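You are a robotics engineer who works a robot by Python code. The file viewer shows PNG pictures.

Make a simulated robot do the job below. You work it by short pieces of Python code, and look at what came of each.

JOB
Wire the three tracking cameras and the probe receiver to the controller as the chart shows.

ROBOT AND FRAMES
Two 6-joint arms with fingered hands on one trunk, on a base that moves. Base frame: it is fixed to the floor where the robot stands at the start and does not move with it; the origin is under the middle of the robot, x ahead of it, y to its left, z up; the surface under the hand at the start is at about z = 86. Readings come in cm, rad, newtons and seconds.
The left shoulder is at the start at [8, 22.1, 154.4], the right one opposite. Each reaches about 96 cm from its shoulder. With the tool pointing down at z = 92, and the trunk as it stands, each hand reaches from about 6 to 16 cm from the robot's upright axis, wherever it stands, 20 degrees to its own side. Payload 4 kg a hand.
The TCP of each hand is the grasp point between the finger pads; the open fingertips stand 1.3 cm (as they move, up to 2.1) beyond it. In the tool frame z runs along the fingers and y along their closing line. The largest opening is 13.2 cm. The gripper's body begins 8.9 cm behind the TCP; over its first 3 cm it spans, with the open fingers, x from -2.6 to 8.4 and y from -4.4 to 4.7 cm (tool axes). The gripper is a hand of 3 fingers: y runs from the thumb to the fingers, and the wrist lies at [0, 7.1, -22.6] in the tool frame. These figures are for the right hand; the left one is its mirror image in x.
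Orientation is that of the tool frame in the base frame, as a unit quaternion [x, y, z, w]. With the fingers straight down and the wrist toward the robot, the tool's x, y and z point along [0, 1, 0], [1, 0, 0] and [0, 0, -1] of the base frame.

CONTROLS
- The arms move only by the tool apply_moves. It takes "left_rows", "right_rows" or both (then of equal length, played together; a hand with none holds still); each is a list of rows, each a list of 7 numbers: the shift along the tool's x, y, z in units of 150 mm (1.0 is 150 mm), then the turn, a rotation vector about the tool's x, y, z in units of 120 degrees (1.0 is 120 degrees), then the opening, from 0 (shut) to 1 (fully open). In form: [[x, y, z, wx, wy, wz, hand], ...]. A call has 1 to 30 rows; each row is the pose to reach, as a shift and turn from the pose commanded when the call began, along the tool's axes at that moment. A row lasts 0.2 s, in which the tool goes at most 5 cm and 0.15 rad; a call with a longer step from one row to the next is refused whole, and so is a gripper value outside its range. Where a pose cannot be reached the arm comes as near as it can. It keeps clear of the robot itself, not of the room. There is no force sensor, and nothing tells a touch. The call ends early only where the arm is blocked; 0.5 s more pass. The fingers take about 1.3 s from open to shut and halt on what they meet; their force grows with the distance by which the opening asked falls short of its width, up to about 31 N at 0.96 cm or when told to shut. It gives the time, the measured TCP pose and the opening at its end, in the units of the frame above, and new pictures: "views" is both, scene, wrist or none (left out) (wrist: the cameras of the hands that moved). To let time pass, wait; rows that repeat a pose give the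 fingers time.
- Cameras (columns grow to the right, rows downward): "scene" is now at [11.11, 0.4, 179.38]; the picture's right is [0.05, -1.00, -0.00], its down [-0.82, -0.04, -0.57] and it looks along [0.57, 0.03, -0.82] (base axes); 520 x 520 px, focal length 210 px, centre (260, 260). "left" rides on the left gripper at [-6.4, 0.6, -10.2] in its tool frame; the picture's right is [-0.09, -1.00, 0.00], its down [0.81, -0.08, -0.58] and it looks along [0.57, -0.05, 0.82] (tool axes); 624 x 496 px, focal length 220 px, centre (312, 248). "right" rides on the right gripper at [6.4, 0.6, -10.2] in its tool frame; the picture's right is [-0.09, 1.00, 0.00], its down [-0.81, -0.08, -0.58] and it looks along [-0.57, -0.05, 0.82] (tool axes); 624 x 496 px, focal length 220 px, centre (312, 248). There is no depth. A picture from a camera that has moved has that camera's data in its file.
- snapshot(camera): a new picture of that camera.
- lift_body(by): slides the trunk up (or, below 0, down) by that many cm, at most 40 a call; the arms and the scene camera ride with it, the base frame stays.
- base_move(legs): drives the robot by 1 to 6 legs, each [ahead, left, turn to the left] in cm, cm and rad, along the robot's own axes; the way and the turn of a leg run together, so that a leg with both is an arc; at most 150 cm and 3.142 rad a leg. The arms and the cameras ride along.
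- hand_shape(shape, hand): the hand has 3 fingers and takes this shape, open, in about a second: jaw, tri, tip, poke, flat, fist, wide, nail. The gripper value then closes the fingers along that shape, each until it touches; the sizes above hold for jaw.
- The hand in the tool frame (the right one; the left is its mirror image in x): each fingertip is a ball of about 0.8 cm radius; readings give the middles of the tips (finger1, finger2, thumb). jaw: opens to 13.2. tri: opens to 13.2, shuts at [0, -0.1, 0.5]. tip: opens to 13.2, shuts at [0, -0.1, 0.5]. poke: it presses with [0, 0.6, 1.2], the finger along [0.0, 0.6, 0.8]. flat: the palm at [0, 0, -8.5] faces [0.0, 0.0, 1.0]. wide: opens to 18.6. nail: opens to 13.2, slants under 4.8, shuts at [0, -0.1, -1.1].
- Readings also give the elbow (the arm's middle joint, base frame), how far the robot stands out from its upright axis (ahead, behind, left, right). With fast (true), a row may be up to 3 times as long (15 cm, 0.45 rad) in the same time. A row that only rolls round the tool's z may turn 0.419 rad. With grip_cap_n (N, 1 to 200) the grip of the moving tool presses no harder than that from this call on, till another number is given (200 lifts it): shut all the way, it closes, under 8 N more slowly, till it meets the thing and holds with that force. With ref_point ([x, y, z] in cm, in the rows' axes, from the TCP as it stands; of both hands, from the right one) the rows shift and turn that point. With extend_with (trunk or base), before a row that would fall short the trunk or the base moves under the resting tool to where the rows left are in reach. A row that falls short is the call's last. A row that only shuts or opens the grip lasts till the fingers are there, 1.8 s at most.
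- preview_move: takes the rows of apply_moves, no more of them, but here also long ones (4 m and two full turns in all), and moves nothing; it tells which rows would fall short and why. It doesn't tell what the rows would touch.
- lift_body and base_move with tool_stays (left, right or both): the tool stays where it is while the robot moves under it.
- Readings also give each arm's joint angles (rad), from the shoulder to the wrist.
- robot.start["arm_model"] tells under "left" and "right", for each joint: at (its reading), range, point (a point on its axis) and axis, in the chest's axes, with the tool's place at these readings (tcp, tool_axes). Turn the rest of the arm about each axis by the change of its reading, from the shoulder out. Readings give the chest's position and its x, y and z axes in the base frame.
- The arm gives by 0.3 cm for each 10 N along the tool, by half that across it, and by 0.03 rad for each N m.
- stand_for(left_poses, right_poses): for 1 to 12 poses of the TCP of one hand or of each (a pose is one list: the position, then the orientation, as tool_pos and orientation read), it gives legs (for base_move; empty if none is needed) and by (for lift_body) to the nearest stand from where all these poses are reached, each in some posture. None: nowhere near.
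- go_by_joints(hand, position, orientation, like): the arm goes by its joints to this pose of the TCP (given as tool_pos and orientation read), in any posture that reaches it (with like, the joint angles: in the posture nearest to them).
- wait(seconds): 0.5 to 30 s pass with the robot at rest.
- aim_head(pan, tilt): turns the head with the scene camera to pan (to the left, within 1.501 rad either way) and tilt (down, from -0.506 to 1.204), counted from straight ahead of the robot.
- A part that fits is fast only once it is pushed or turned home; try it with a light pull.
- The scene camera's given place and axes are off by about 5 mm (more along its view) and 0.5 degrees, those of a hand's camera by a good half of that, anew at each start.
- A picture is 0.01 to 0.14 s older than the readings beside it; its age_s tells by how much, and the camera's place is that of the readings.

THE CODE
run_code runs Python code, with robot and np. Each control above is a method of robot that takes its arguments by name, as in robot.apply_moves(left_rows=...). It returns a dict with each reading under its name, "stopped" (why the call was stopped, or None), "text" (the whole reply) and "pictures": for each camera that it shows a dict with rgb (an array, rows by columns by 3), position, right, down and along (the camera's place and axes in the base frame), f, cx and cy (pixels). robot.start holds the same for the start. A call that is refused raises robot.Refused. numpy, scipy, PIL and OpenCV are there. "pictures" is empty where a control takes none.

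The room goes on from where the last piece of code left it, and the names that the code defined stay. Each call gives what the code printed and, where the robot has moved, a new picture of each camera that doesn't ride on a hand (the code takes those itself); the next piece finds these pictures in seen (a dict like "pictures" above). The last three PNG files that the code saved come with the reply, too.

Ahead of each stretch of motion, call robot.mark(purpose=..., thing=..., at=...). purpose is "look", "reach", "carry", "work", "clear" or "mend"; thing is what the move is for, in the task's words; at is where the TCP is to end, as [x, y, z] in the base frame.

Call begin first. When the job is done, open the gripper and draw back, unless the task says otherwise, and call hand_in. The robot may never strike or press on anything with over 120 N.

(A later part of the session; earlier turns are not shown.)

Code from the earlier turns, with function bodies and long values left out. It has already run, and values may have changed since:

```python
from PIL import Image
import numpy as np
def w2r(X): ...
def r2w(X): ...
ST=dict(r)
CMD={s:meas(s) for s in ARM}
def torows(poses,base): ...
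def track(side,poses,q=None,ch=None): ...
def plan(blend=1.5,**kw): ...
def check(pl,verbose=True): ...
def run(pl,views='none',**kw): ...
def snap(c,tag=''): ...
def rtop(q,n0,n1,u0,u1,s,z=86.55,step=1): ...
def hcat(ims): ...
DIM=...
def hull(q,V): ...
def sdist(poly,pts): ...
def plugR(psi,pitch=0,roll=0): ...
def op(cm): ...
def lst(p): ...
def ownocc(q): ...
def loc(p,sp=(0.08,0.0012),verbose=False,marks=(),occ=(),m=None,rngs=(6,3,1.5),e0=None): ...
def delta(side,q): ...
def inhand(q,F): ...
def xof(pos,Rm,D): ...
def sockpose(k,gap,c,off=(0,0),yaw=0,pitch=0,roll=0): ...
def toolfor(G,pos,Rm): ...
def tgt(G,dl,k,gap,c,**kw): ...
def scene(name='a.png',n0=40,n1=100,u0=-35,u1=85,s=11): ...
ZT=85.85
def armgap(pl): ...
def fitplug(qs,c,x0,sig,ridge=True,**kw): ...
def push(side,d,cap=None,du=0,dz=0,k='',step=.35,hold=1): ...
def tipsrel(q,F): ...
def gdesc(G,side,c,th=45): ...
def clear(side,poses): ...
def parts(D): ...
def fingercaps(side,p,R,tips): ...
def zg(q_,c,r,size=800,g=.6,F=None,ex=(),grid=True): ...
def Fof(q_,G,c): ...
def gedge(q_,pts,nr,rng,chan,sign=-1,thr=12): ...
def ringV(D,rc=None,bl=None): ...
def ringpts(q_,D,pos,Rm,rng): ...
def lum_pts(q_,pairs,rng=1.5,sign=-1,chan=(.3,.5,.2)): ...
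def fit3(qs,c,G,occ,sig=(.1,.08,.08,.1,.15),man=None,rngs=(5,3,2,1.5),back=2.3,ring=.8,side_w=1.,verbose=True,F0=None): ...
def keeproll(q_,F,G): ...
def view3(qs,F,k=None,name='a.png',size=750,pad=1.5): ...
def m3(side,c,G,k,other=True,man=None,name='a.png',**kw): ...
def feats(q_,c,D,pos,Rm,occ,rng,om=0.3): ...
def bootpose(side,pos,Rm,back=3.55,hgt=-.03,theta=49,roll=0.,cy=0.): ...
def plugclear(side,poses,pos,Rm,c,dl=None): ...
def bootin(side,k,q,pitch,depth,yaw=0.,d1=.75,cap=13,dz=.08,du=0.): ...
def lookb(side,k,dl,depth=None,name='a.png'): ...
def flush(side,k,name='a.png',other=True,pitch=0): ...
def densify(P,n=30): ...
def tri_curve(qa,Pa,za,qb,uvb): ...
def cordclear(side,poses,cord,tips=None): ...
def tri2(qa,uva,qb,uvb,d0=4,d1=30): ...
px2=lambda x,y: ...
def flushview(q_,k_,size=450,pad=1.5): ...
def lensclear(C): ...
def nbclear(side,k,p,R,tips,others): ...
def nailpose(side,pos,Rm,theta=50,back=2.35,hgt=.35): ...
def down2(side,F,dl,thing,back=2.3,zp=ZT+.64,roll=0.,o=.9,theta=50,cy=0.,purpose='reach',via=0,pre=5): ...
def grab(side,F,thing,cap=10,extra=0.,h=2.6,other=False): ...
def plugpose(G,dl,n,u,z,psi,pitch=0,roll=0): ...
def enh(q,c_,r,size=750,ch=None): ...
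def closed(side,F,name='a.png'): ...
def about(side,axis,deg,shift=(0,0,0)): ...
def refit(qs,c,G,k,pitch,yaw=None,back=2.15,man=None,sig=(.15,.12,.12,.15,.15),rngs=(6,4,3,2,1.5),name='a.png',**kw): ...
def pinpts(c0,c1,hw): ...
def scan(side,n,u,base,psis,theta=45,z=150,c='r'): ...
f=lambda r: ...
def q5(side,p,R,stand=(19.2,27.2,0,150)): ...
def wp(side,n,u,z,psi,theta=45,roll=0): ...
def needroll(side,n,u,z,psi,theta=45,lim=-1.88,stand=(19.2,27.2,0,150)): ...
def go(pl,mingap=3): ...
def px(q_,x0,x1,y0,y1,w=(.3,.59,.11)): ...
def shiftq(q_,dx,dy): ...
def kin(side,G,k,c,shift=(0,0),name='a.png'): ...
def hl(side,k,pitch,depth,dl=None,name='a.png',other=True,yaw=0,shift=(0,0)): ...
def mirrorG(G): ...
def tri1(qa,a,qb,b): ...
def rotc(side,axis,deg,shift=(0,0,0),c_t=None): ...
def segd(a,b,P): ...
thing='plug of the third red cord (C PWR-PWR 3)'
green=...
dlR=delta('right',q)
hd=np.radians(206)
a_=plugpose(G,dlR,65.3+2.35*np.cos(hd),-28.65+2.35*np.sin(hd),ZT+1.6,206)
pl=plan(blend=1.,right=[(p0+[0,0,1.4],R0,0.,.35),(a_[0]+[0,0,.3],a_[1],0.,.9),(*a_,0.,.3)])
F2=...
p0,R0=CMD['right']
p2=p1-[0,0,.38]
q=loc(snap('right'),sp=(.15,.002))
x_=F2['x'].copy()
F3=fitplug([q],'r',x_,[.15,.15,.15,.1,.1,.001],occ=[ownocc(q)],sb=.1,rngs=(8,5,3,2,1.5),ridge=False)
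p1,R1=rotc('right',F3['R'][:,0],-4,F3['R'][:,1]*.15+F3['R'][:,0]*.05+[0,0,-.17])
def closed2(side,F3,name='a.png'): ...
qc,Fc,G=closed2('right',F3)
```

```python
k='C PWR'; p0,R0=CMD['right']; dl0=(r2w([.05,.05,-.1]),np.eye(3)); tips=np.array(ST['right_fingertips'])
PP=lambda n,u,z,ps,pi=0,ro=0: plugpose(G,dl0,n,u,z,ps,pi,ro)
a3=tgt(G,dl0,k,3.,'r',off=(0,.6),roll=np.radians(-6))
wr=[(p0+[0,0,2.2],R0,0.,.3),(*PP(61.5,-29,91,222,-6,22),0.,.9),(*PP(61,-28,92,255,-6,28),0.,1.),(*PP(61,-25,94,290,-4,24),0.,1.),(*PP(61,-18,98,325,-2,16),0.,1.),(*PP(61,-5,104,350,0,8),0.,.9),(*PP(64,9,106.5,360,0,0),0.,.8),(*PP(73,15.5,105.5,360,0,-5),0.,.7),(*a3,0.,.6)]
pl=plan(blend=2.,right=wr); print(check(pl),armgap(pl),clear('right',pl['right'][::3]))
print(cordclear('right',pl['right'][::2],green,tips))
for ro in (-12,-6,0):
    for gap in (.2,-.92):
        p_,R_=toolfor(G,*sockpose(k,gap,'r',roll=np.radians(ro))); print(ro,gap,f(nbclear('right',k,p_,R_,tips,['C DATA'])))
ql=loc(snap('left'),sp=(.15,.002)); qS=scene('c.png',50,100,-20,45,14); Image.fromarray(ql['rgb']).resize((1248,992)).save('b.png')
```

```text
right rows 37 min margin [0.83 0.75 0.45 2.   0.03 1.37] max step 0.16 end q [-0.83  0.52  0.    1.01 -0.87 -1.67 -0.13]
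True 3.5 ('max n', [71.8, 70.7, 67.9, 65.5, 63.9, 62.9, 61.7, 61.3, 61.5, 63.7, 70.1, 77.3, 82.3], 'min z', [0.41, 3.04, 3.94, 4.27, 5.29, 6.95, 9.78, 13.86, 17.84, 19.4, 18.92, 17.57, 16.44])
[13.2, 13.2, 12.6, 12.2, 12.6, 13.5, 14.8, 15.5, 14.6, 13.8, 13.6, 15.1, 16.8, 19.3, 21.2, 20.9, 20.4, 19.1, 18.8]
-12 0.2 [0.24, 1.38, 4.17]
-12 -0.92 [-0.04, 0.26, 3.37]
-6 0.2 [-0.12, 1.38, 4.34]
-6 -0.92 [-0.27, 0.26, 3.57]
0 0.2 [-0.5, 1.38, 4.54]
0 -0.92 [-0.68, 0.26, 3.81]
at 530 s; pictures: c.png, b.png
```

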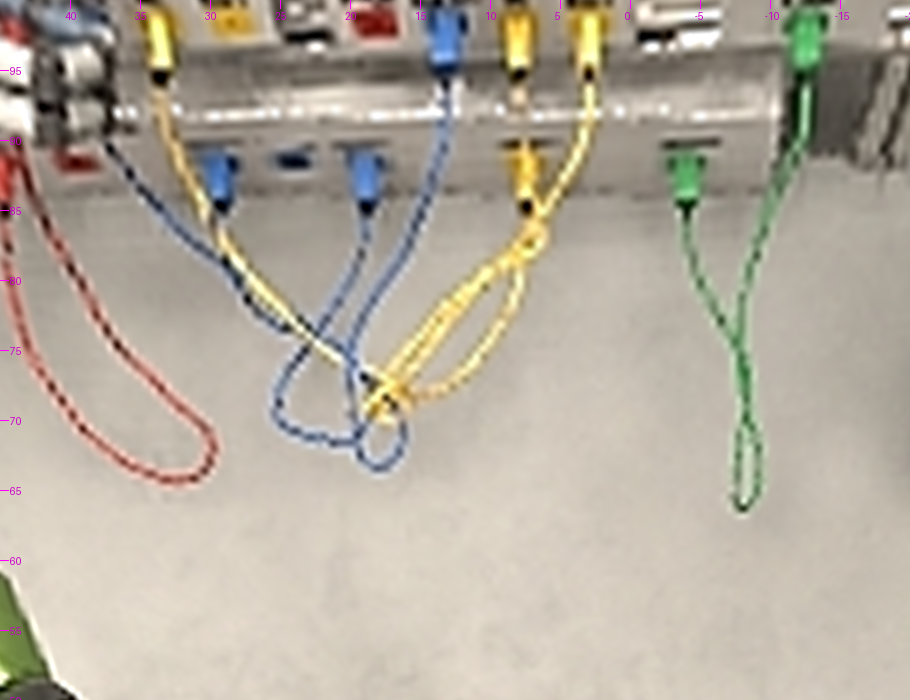

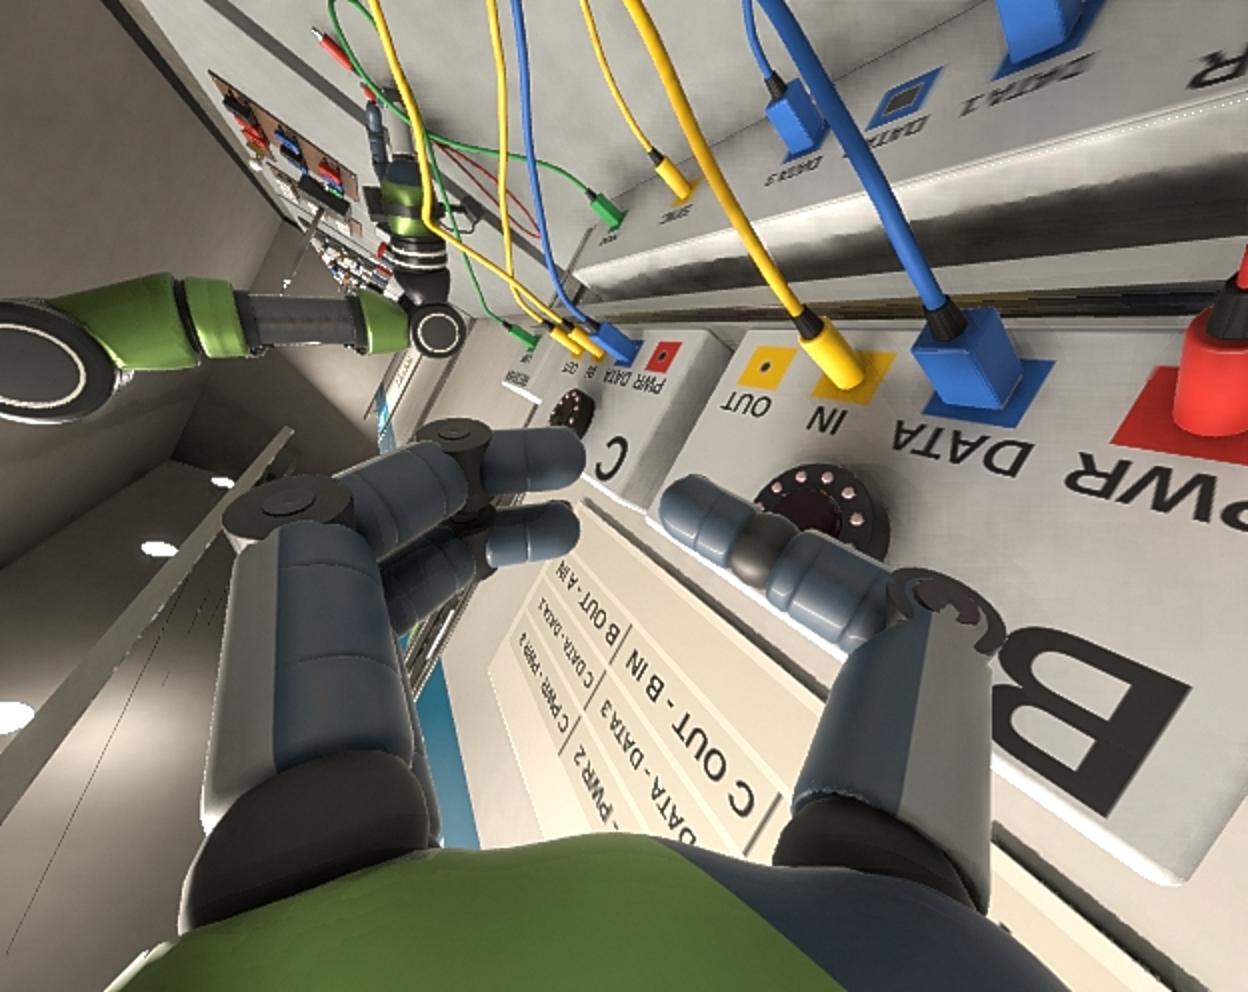

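```python
a3=tgt(G,dl0,k,3.,'r',off=(0,.6),roll=np.radians(-15))
wr=[(p0+[0,0,2.2],R0,0.,.3),(*PP(61.5,-29,91,222,-6,22),0.,.9),(*PP(61,-28,92,255,-6,28),0.,1.),(*PP(61,-25,94,290,-4,24),0.,1.),(*PP(62,-18,98,325,-2,18),0.,1.),(*PP(63,-5,103.5,350,0,14),0.,.9),(*PP(66,9,106,360,0,6),0.,.8),(*PP(74,15.5,105.3,360,0,-8),0.,.7),(*a3,0.,.6)]
pl=plan(blend=2.,right=wr); print(check(pl),armgap(pl))
print(np.round([q_[5] for q_ in track('right',pl['right'])],2))
for ro in (-20,-15):
    for gap in (.2,-.92):
        p_,R_=toolfor(G,*sockpose(k,gap,'r',roll=np.radians(ro))); print(ro,gap,f(nbclear('right',k,p_,R_,tips,['C DATA'])))
Ca=fingercaps('right',p_,R_,tips); Cb=fingercaps('left',*CMD['left'],ST['left_fingertips']); print((np.linalg.norm(Ca[:,None,:3]-Cb[None,:,:3],axis=2)-Ca[:,None,3]-Cb[None,:,3]).min())
print(w2r(p_+R_@[0,0,-11]),w2r(p_+R_@[0,7.1,-22.6]),w2r(CMD['left'][0]+CMD['left'][1]@[0,7.1,-22.6]))
```

```text
right rows 37 min margin [0.89 0.75 0.45 1.89 0.11 1.37] max step 0.16 end q [-0.86  0.6   0.    0.83 -0.97 -1.72 -0.13]
True 3.7
[-1.72 -1.78 -1.84 -1.87 -1.88 -1.87 -1.86 -1.86 -1.85 -1.82 -1.8  -1.79 -1.78 -1.76 -1.74 -1.72 -1.71 -1.69 -1.68 -1.66 -1.65 -1.67 -1.7  -1.72 -1.75 -1.8  -1.84 -1.87 -1.88 -1.89 -1.89 -1.88 -1.86 -1.82 -1.77 -1.73
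 -1.72]
-20 0.2 [0.69, 1.38, 4.0]
-20 -0.92 [0.28, 0.26, 3.16]
-15 0.2 [0.41, 1.38, 4.1]
-15 -0.92 [0.07, 0.26, 3.28]
7.7739735635245255
[ 76.477  16.221 109.468] [ 68.782  24.241 117.307] [ 68.133  44.54  123.427]
at 530 s; pictures: none, as the robot has not moved
```

```python
robot.mark(purpose='carry',thing=thing+' to C PWR',at=lst(a3[0]))
t=robot.preview_move(right_rows=torows(pl['right'][:20],CMD['right']))['text']
if 'short' not in t:
    run(pl,grip_cap_n=9)
    F2,G2,dl2,qs=m3('right','r',G,k,other=True,sig=(.2,.12,.15,.15,.2))
    hcat([Image.fromarray(qs[0]['rgb']).resize((880,700)),Image.fromarray(qs[1]['rgb']).resize((880,700))]).save('b.png')
else: print(t)
```

```text
right t 539.7 rig [ 81.39  15.1  103.37] err [ 0.28 -0.04 -0.03] rot [-0.14 -0.26 -0.38] open 0.02
pivot shift [ 0.59  0.01 -0.01] yaw,pitch [-11.5   6.4] tip sd [0.027 0.033 0.02 ] n [26, 31] rms 0.36
tip-socket [-2.42 -0.66  1.  ] ypr [-11.5   6.4   0. ] | if unmoved in hand [-2.92 -0.04  0.67]
front face from pinch [ 2.75 -0.73 -0.12] yaw,pitch,roll [-20.2  -3.3  -2. ] tips rel [[-3.19, 0.93, -0.37], [-1.72, -0.11, 1.45], [-2.54, -1.08, 0.5]]
true-cmd [ 0.13  0.02 -0.04] tips [[1.21, 1.1, -0.98], [-1.19, 0.26, -1.26], [-0.02, -0.76, -1.34]]
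at 540 s; pictures: scene, a.png, b.png
```

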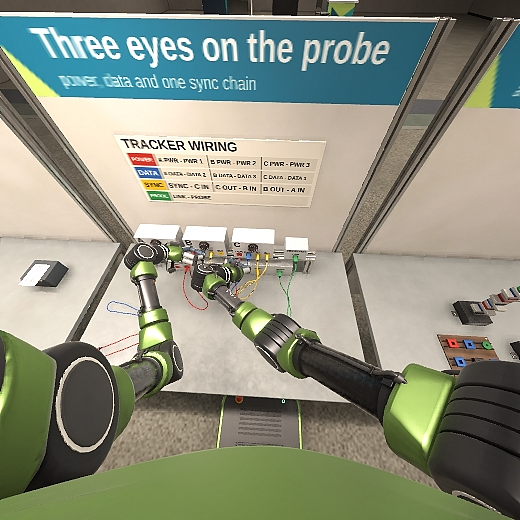

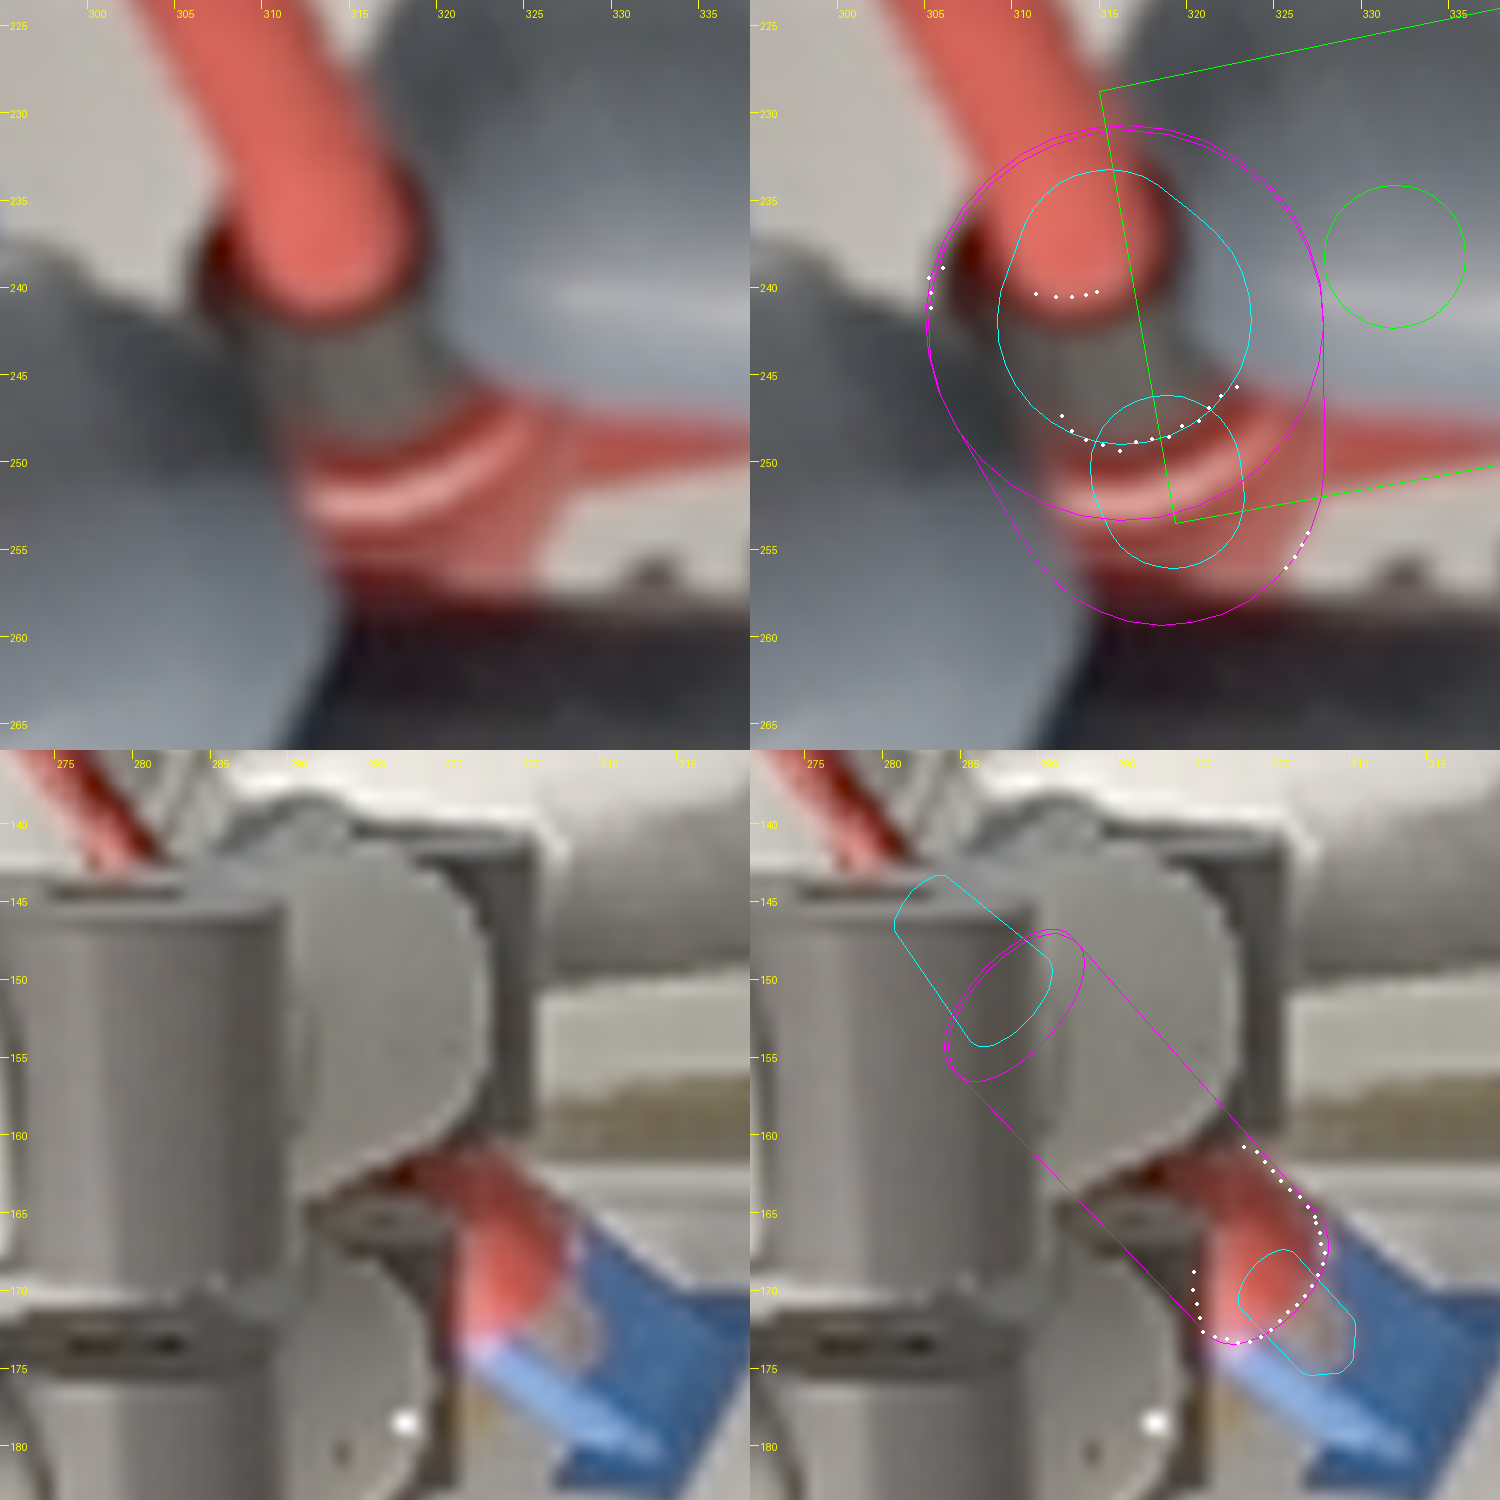

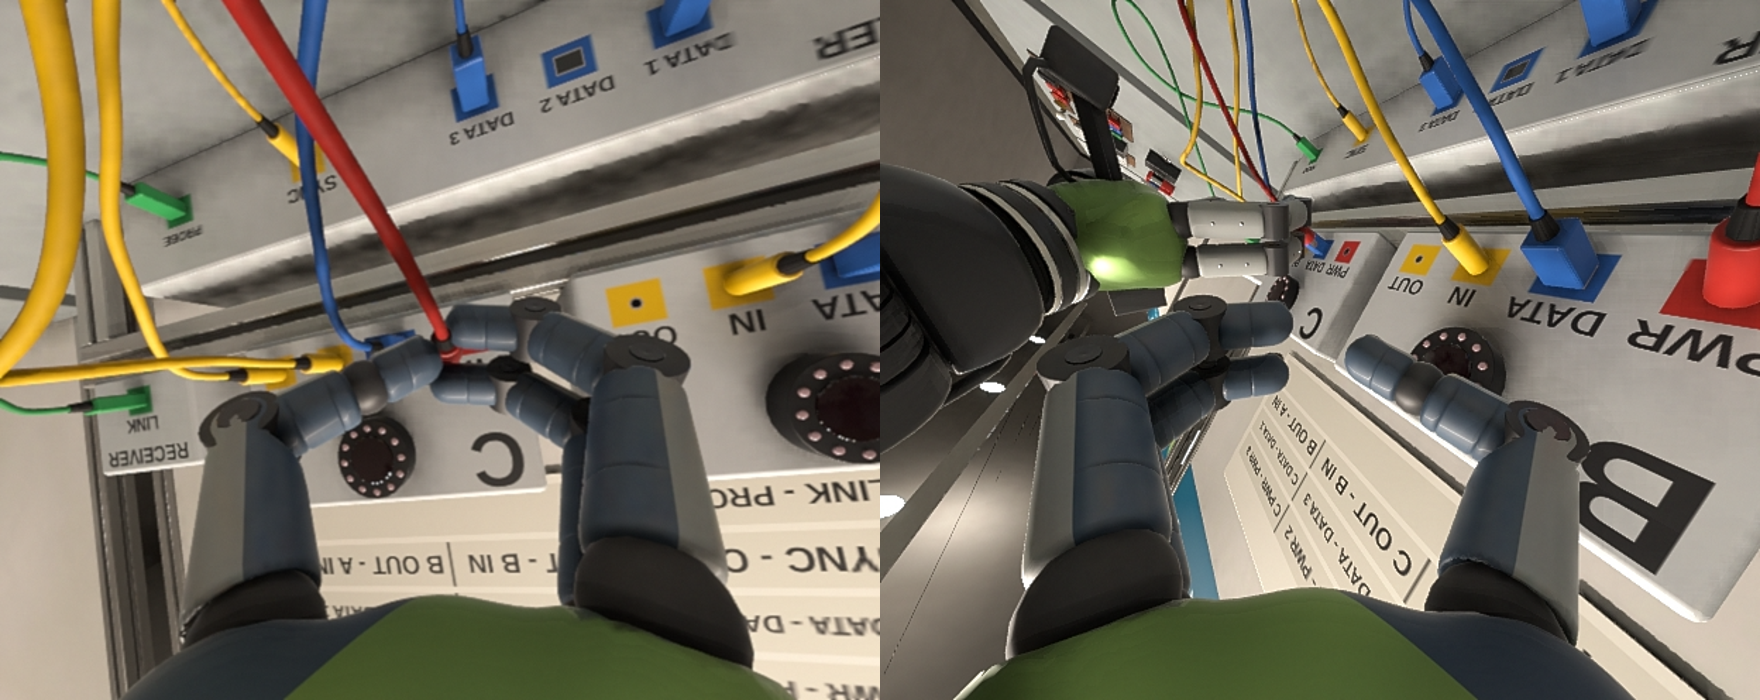

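```python
tips=np.array(ST['right_fingertips'])
for ro in (-15,-10,-5):
    for gap in (.2,-.92):
        p_,R_=toolfor(G2,*sockpose(k,gap,'r',roll=np.radians(ro))); print(ro,gap,f(nbclear('right',k,p_,R_,tips,['C DATA'])))
kw=dict(roll=np.radians(-12),yaw=np.radians(-1),pitch=np.radians(2))
a0=tgt(G2,dl2,k,1.6,'r',off=(0,.2),**kw); a_=tgt(G2,dl2,k,.5,'r',**kw)
pl=plan(blend=.7,right=[(*a0,0.,.5),(*a_,0.,.2)]); print(check(pl),armgap(pl),[f(nbclear('right',k,p,R,tips,['C DATA'])) for p,R,o in pl['right']])
```

```text
-15 0.2 [0.67, 1.98, 3.76]
-15 -0.92 [0.28, 0.86, 2.79]
-10 0.2 [0.37, 1.98, 3.87]
-10 -0.92 [0.06, 0.86, 2.92]
-5 0.2 [0.06, 1.98, 4.01]
-5 -0.92 [-0.13, 0.86, 3.1]
right rows 6 min margin [1.02 1.59 0.85 1.9  0.31 2.65] max step 0.07 end q [-0.79  0.52  0.    0.98 -0.92 -1.56 -0.35]
True 4.6 [[1.77, 4.28, 5.48], [1.48, 4.04, 5.42], [1.21, 3.81, 5.38], [0.96, 3.54, 5.18], [0.67, 2.9, 4.67], [0.52, 2.45, 4.33]]
at 540 s; pictures: none, as the robot has not moved
```

```python
robot.mark(purpose='carry',thing=thing+' to C PWR',at=lst(a_[0]))
run(pl)
F4,dl4,qs=kin('right',G2,k,'r',name='b.png')
F5,G5=refit(qs,'r',G2,k,2,back=2.7,sig=(.1,.08,.08,.06,.08))
```

```text
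right t 541.7 rig [ 83.13  15.23 102.58] err [ 0.13 -0.06 -0.01] rot [-0.07 -0.16 -0.4 ] open 0.02
tip-socket [-0.52 -0.07  0.01] ypr [ -1.1   1.9 -12. ] true-cmd [ 0.11 -0.04 -0.03] [[1.21, 1.1, -0.98], [-1.19, 0.26, -1.26], [-0.02, -0.76, -1.34]]
pivot shift [ 0.   -0.01 -0.01] yaw,pitch [-2.6  2.8] tip sd [0.038 0.115 0.038] n [24, 39] rms 0.53
tip-socket [-0.52 -0.17  0.06] ypr [-2.6  2.8  0. ]
front face from pinch [ 2.73 -0.81 -0.1 ] yaw,pitch,roll [-21.8  -2.7  -2.1] tips rel [[-3.22, 0.94, -0.31], [-1.7, -0.14, 1.44], [-2.5, -1.09, 0.46]]
at 542 s; pictures: scene, b.png, a.png
```

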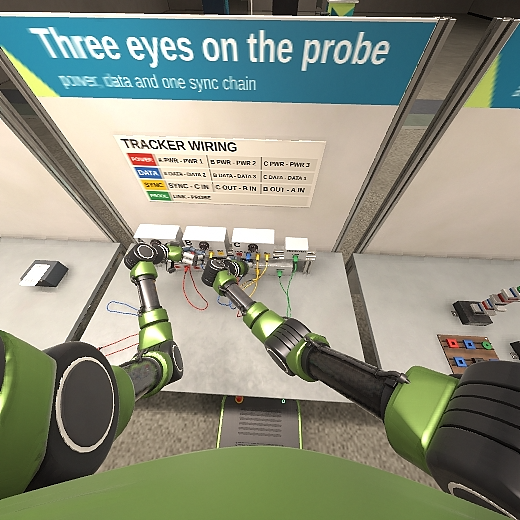

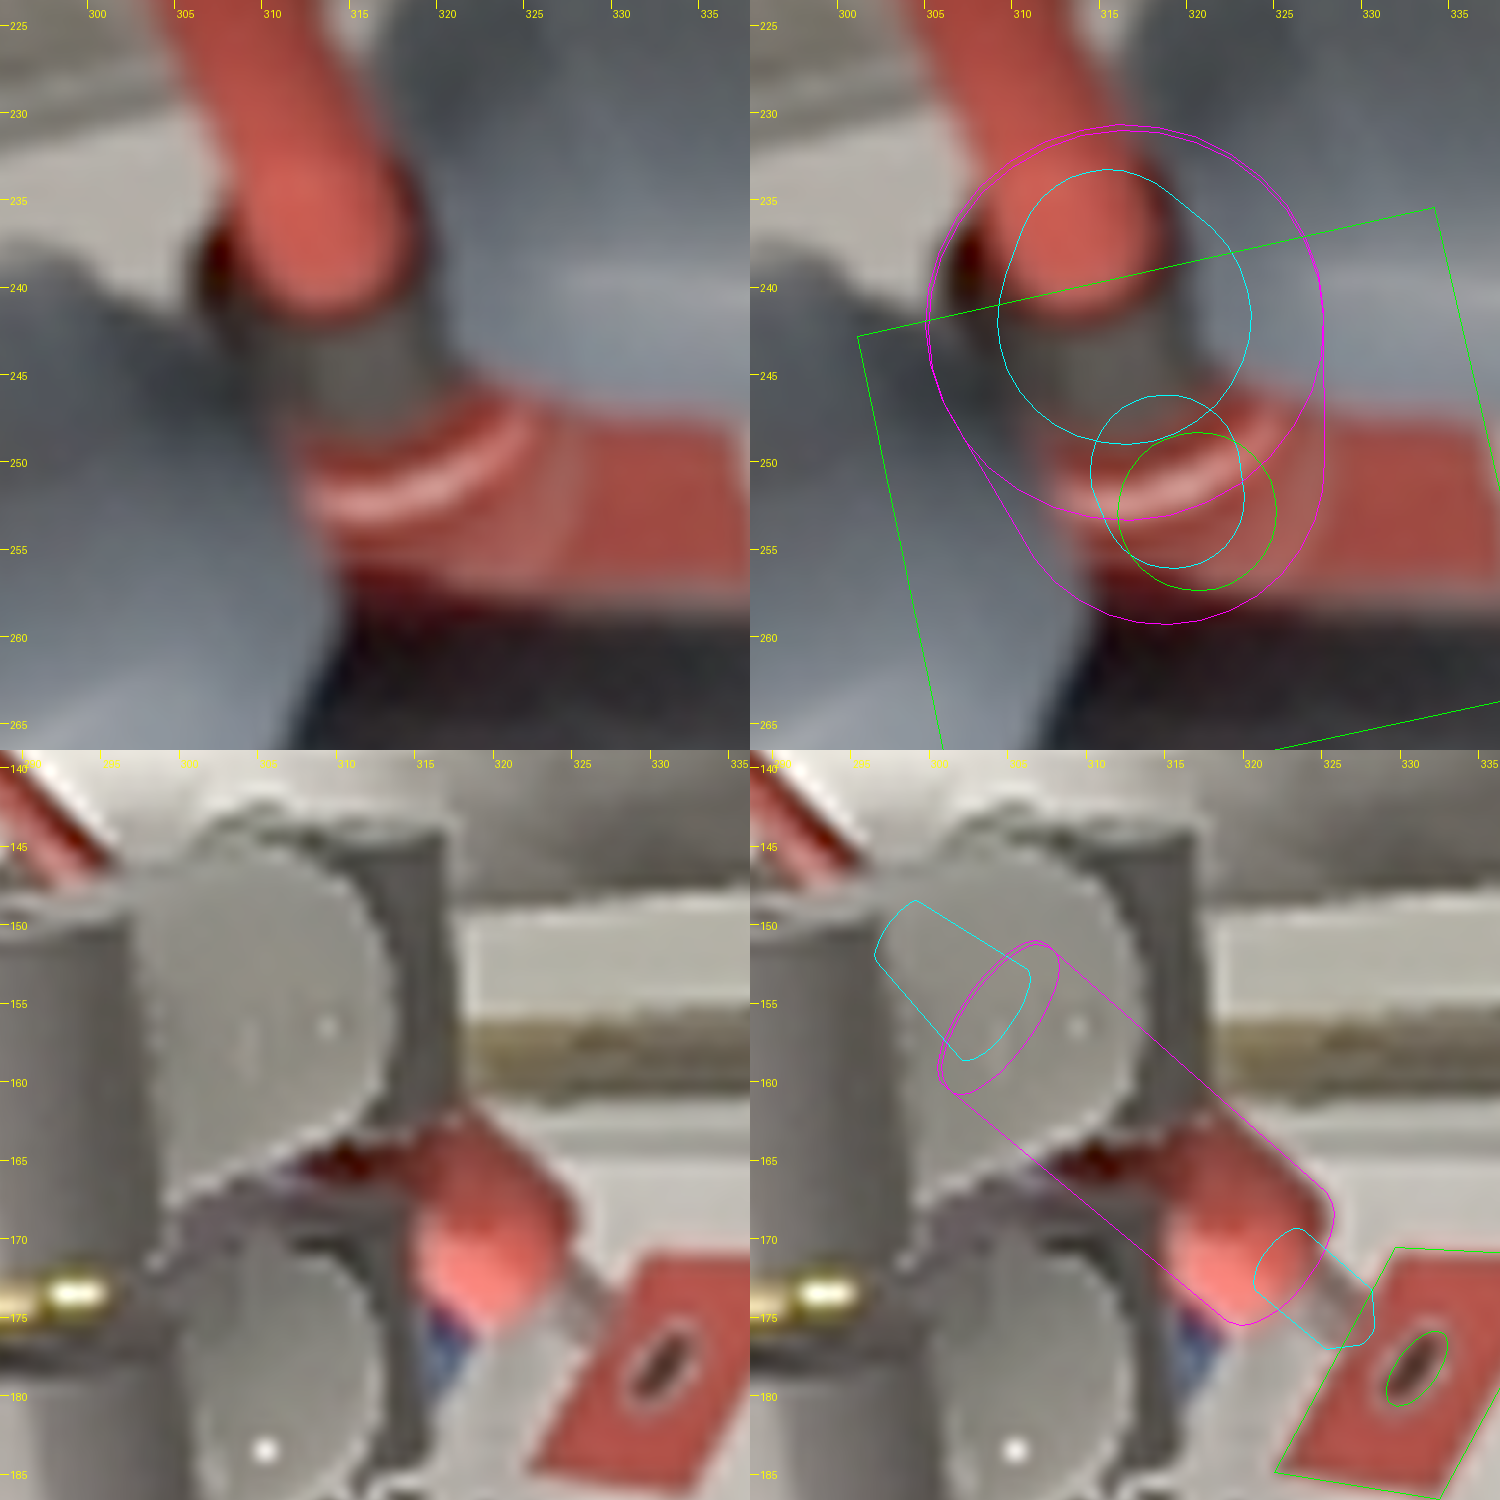

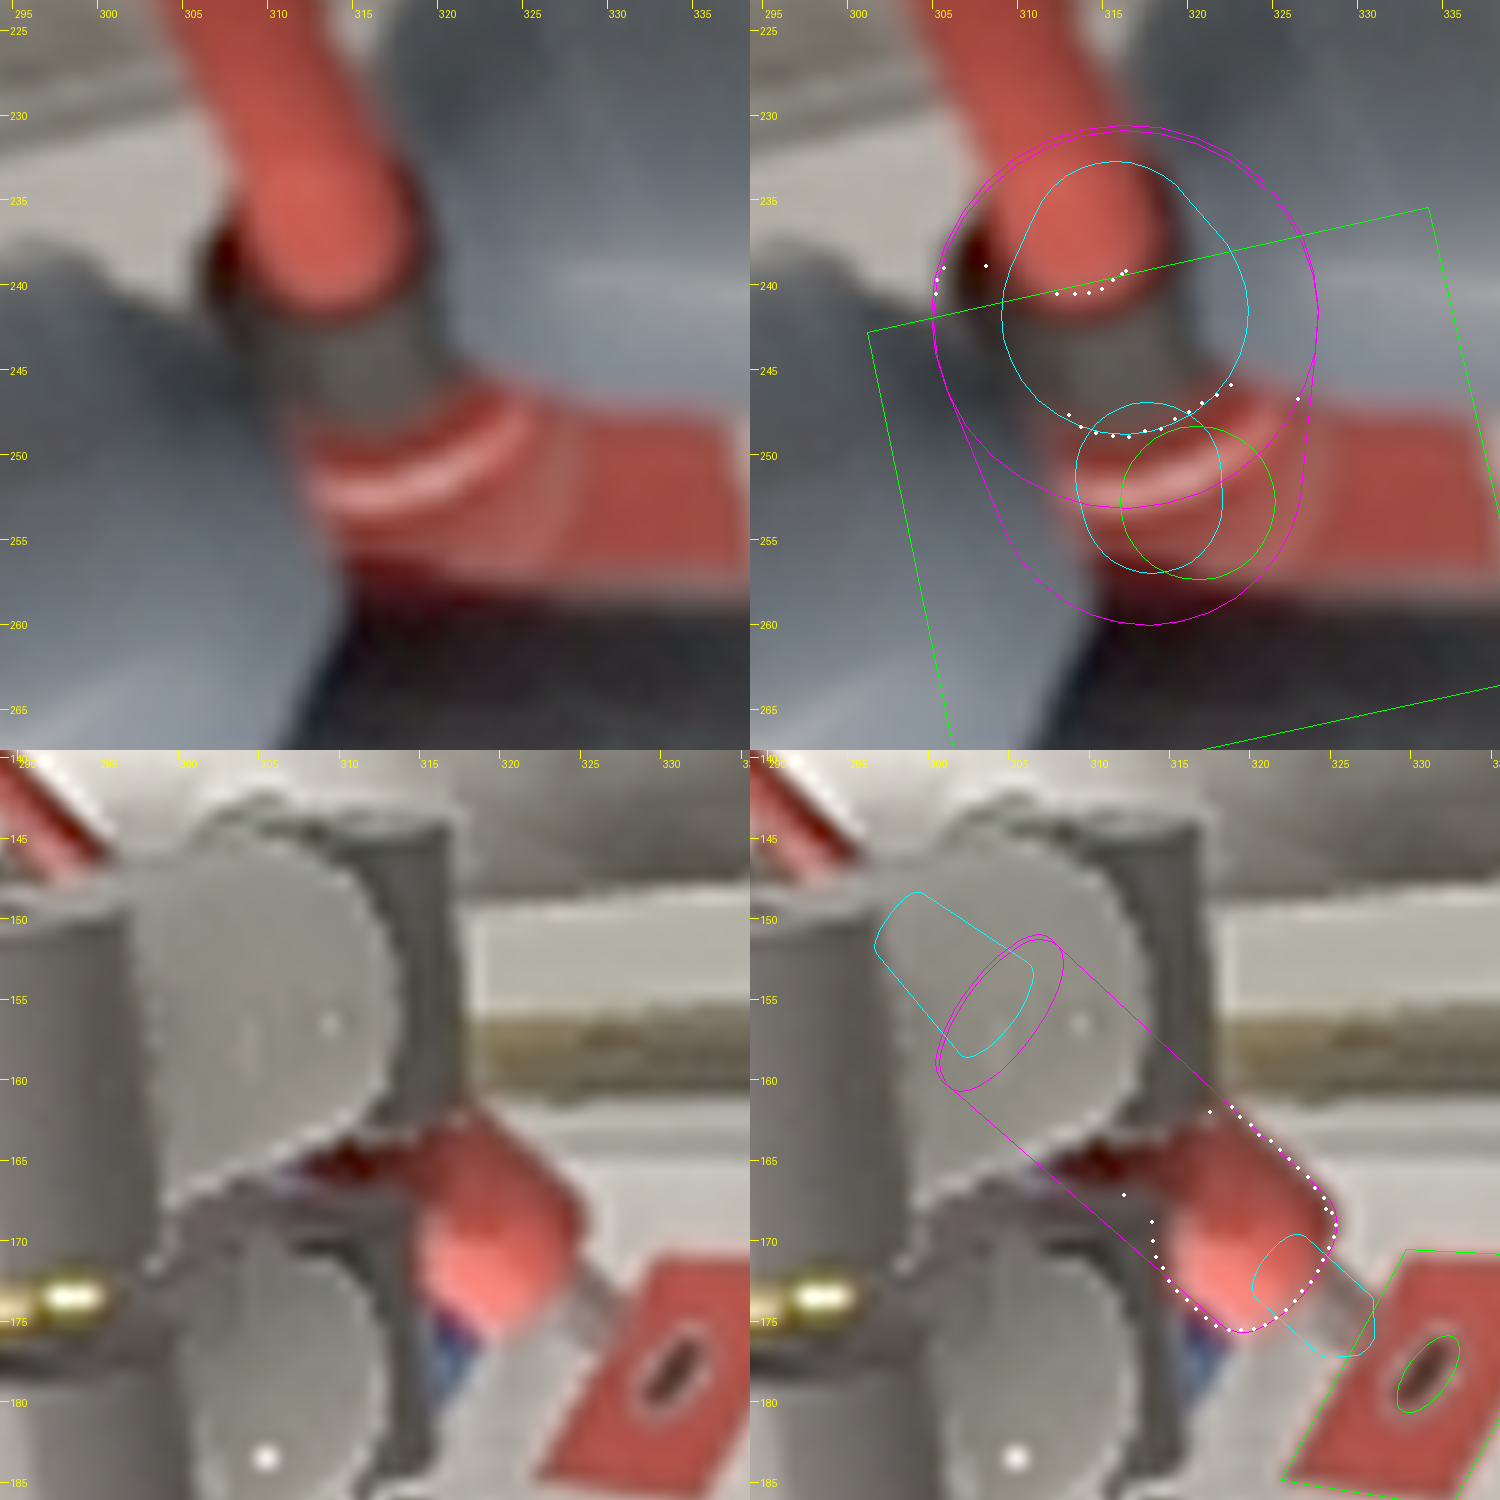

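```python
push('right',.85,cap=10,du=.07,dz=-.05,k=k,step=.22)
F4,dl5,qs=kin('right',G2,k,'r',name='b.png'); print('lag',w2r(dl5[0]-dl4[0]).round(2))
```

```text
right t 542.9 rig [ 83.83  15.28 102.62] err [-0.02 -0.08  0.08] rot [-0.07 -0.16 -0.4 ] open 0.01
tip-socket [ 0.17  0.07 -0.04] ypr [ -1.1   2.  -12. ] true-cmd [-0.05  0.03 -0.03] [[1.21, 1.1, -0.98], [-1.19, 0.26, -1.26], [-0.02, -0.76, -1.34]]
lag [-0.16  0.07 -0.  ]
at 543 s; pictures: scene, b.png
```

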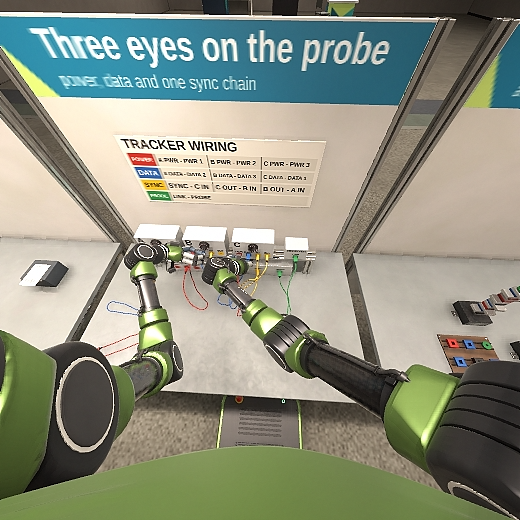

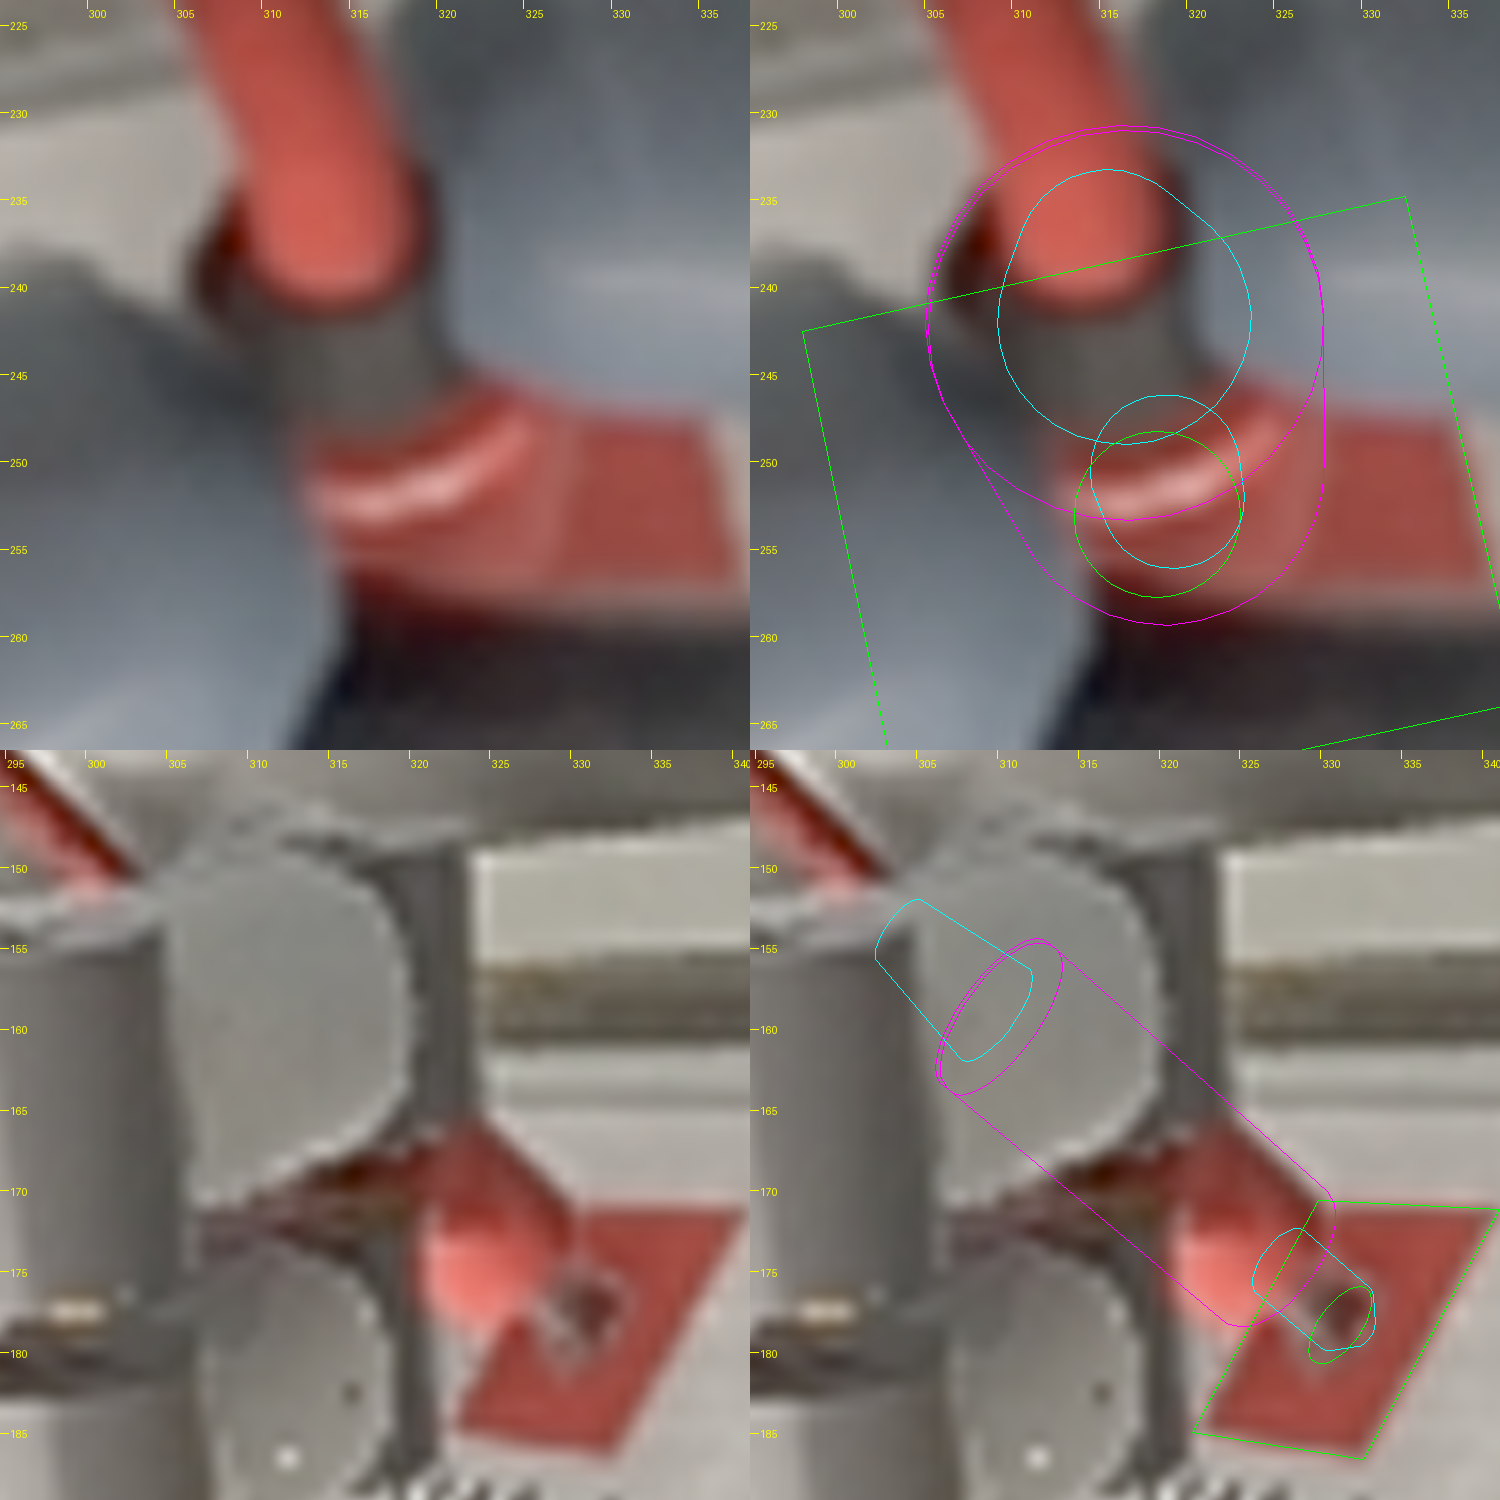

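```python
push('right',.35,cap=12,du=-.07,dz=.04,k=k,step=.18)
F4,dl6,qs=kin('right',G2,k,'r',name='b.png'); print('lag',w2r(dl6[0]-dl4[0]).round(2))
```

```text
right t 543.7 rig [ 84.03  15.36 102.49] err [-0.17  0.07 -0.09] rot [-0.07 -0.16 -0.4 ] open 0.01
tip-socket [ 0.43  0.02 -0.05] ypr [ -1.1   1.9 -12. ] true-cmd [-0.14  0.04 -0.08] [[1.21, 1.1, -0.98], [-1.22, 0.2, -1.36], [-0.03, -0.77, -1.39]]
lag [-0.25  0.08 -0.05]
at 544 s; pictures: scene, b.png
```

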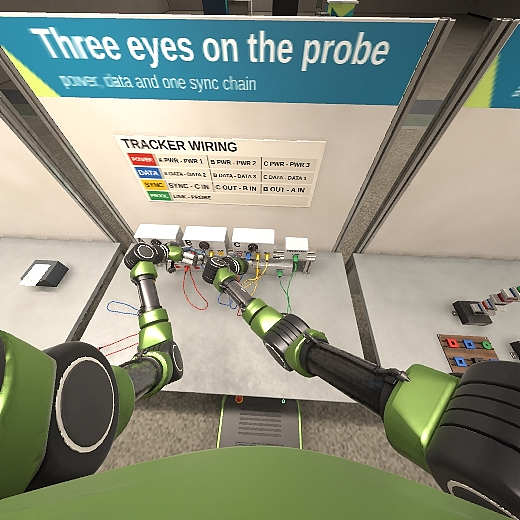

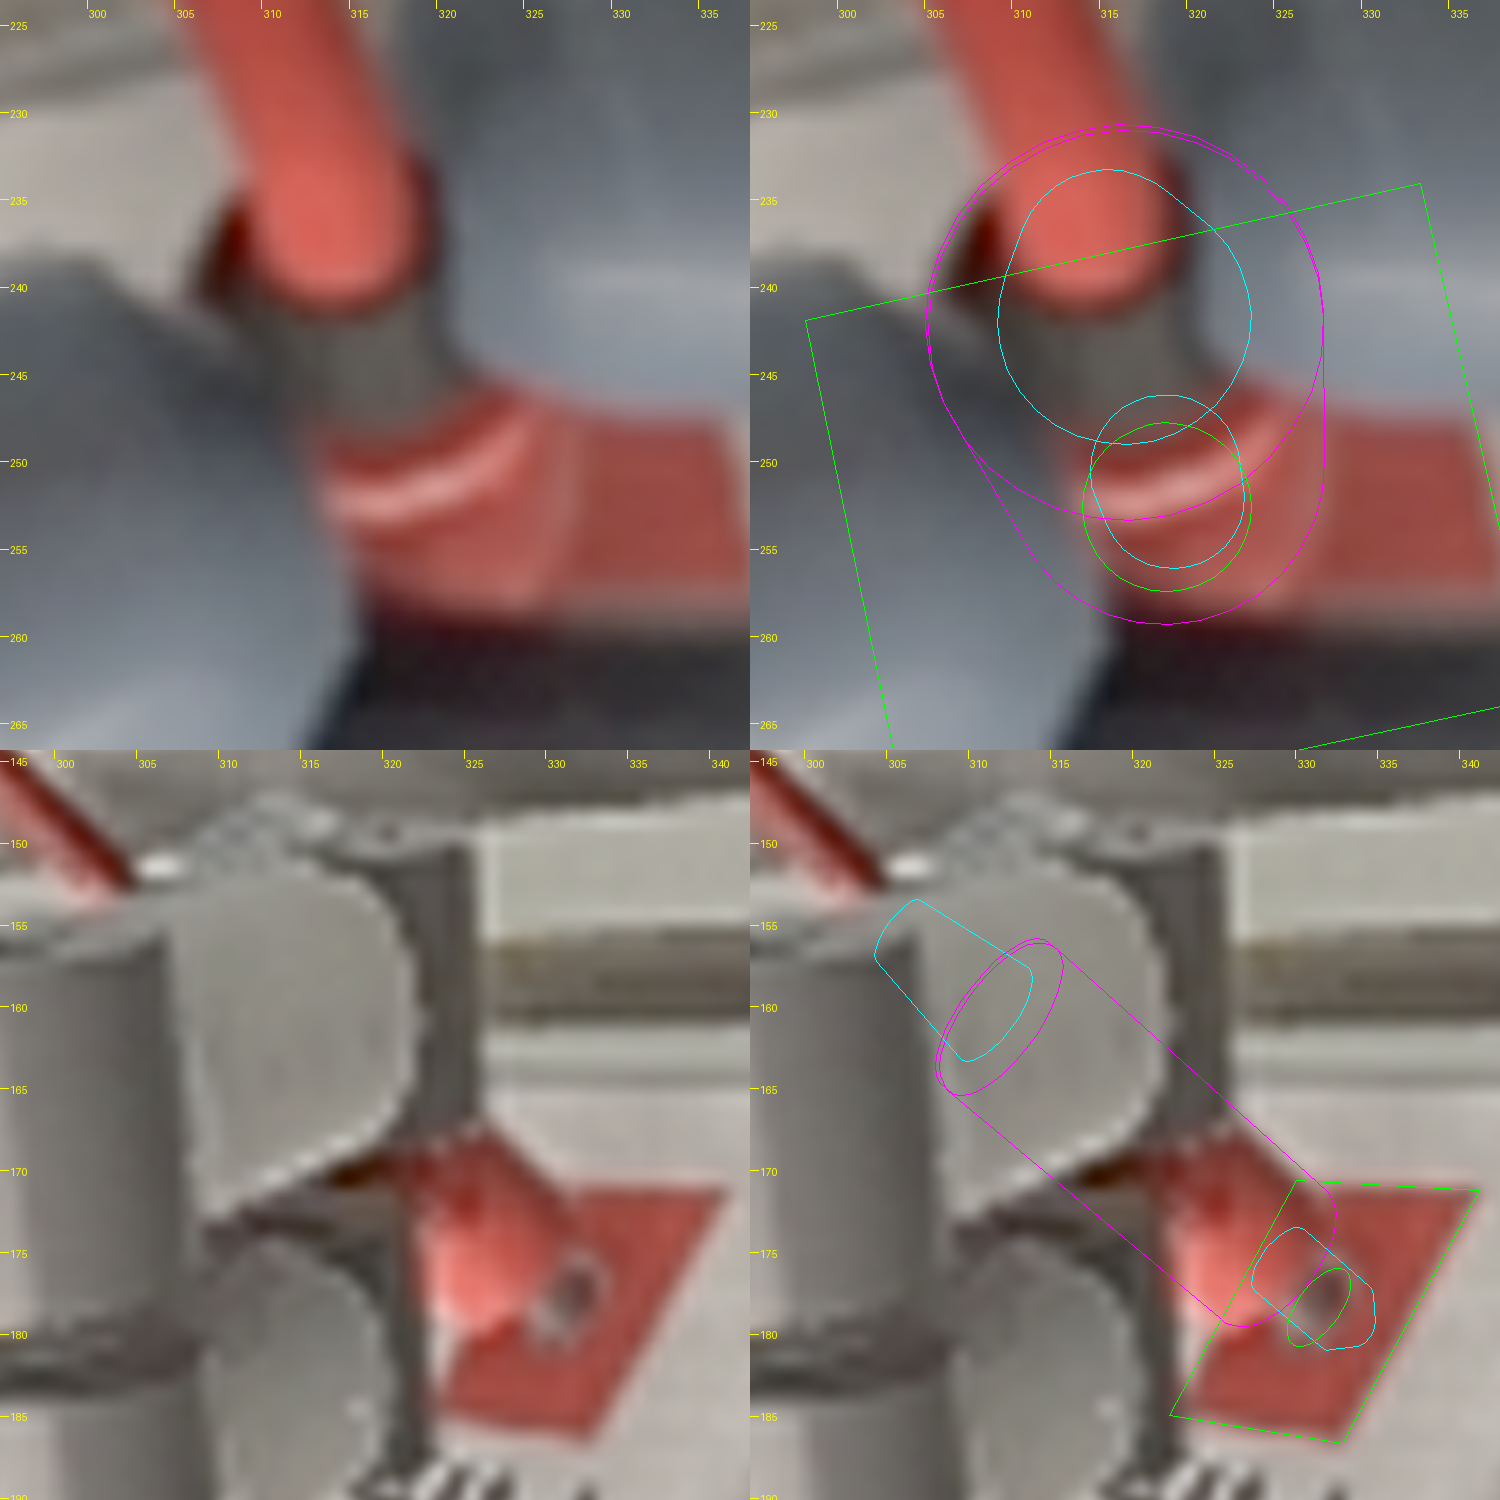

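```python
rows=[(*tgt(G2,dl4,k,-g_,'r',off=(-.05,.04),roll=np.radians(-12),yaw=np.radians(y_),pitch=np.radians(p_)),0.) for g_,y_,p_ in [(.85,-.5,1),(1.1,0,0),(1.4,0,0),(1.7,0,0),(1.7,0,0)]]
robot.mark(purpose='work',thing='plug into C PWR: press home',at=lst(rows[-1][0]))
run({'right':rows},grip_cap_n=13)
qq=lookb('right',k,dl4,name='b.png')
```

```text
right t 544.9 rig [ 84.75  15.21 102.57] err [-0.47 -0.04 -0.14] rot [-0.15  0.21 -0.04] open 0.01
lag [-0.62  0.1  -0.03] tips [[1.21, 1.1, -0.98], [-1.22, 0.2, -1.36], [-0.03, -0.77, -1.39]] rel seated plug [[-3.04, 0.98, -0.31], [-1.6, -0.19, 1.54], [-2.39, -1.07, 0.52]]
at 545 s; pictures: scene, b.png
```

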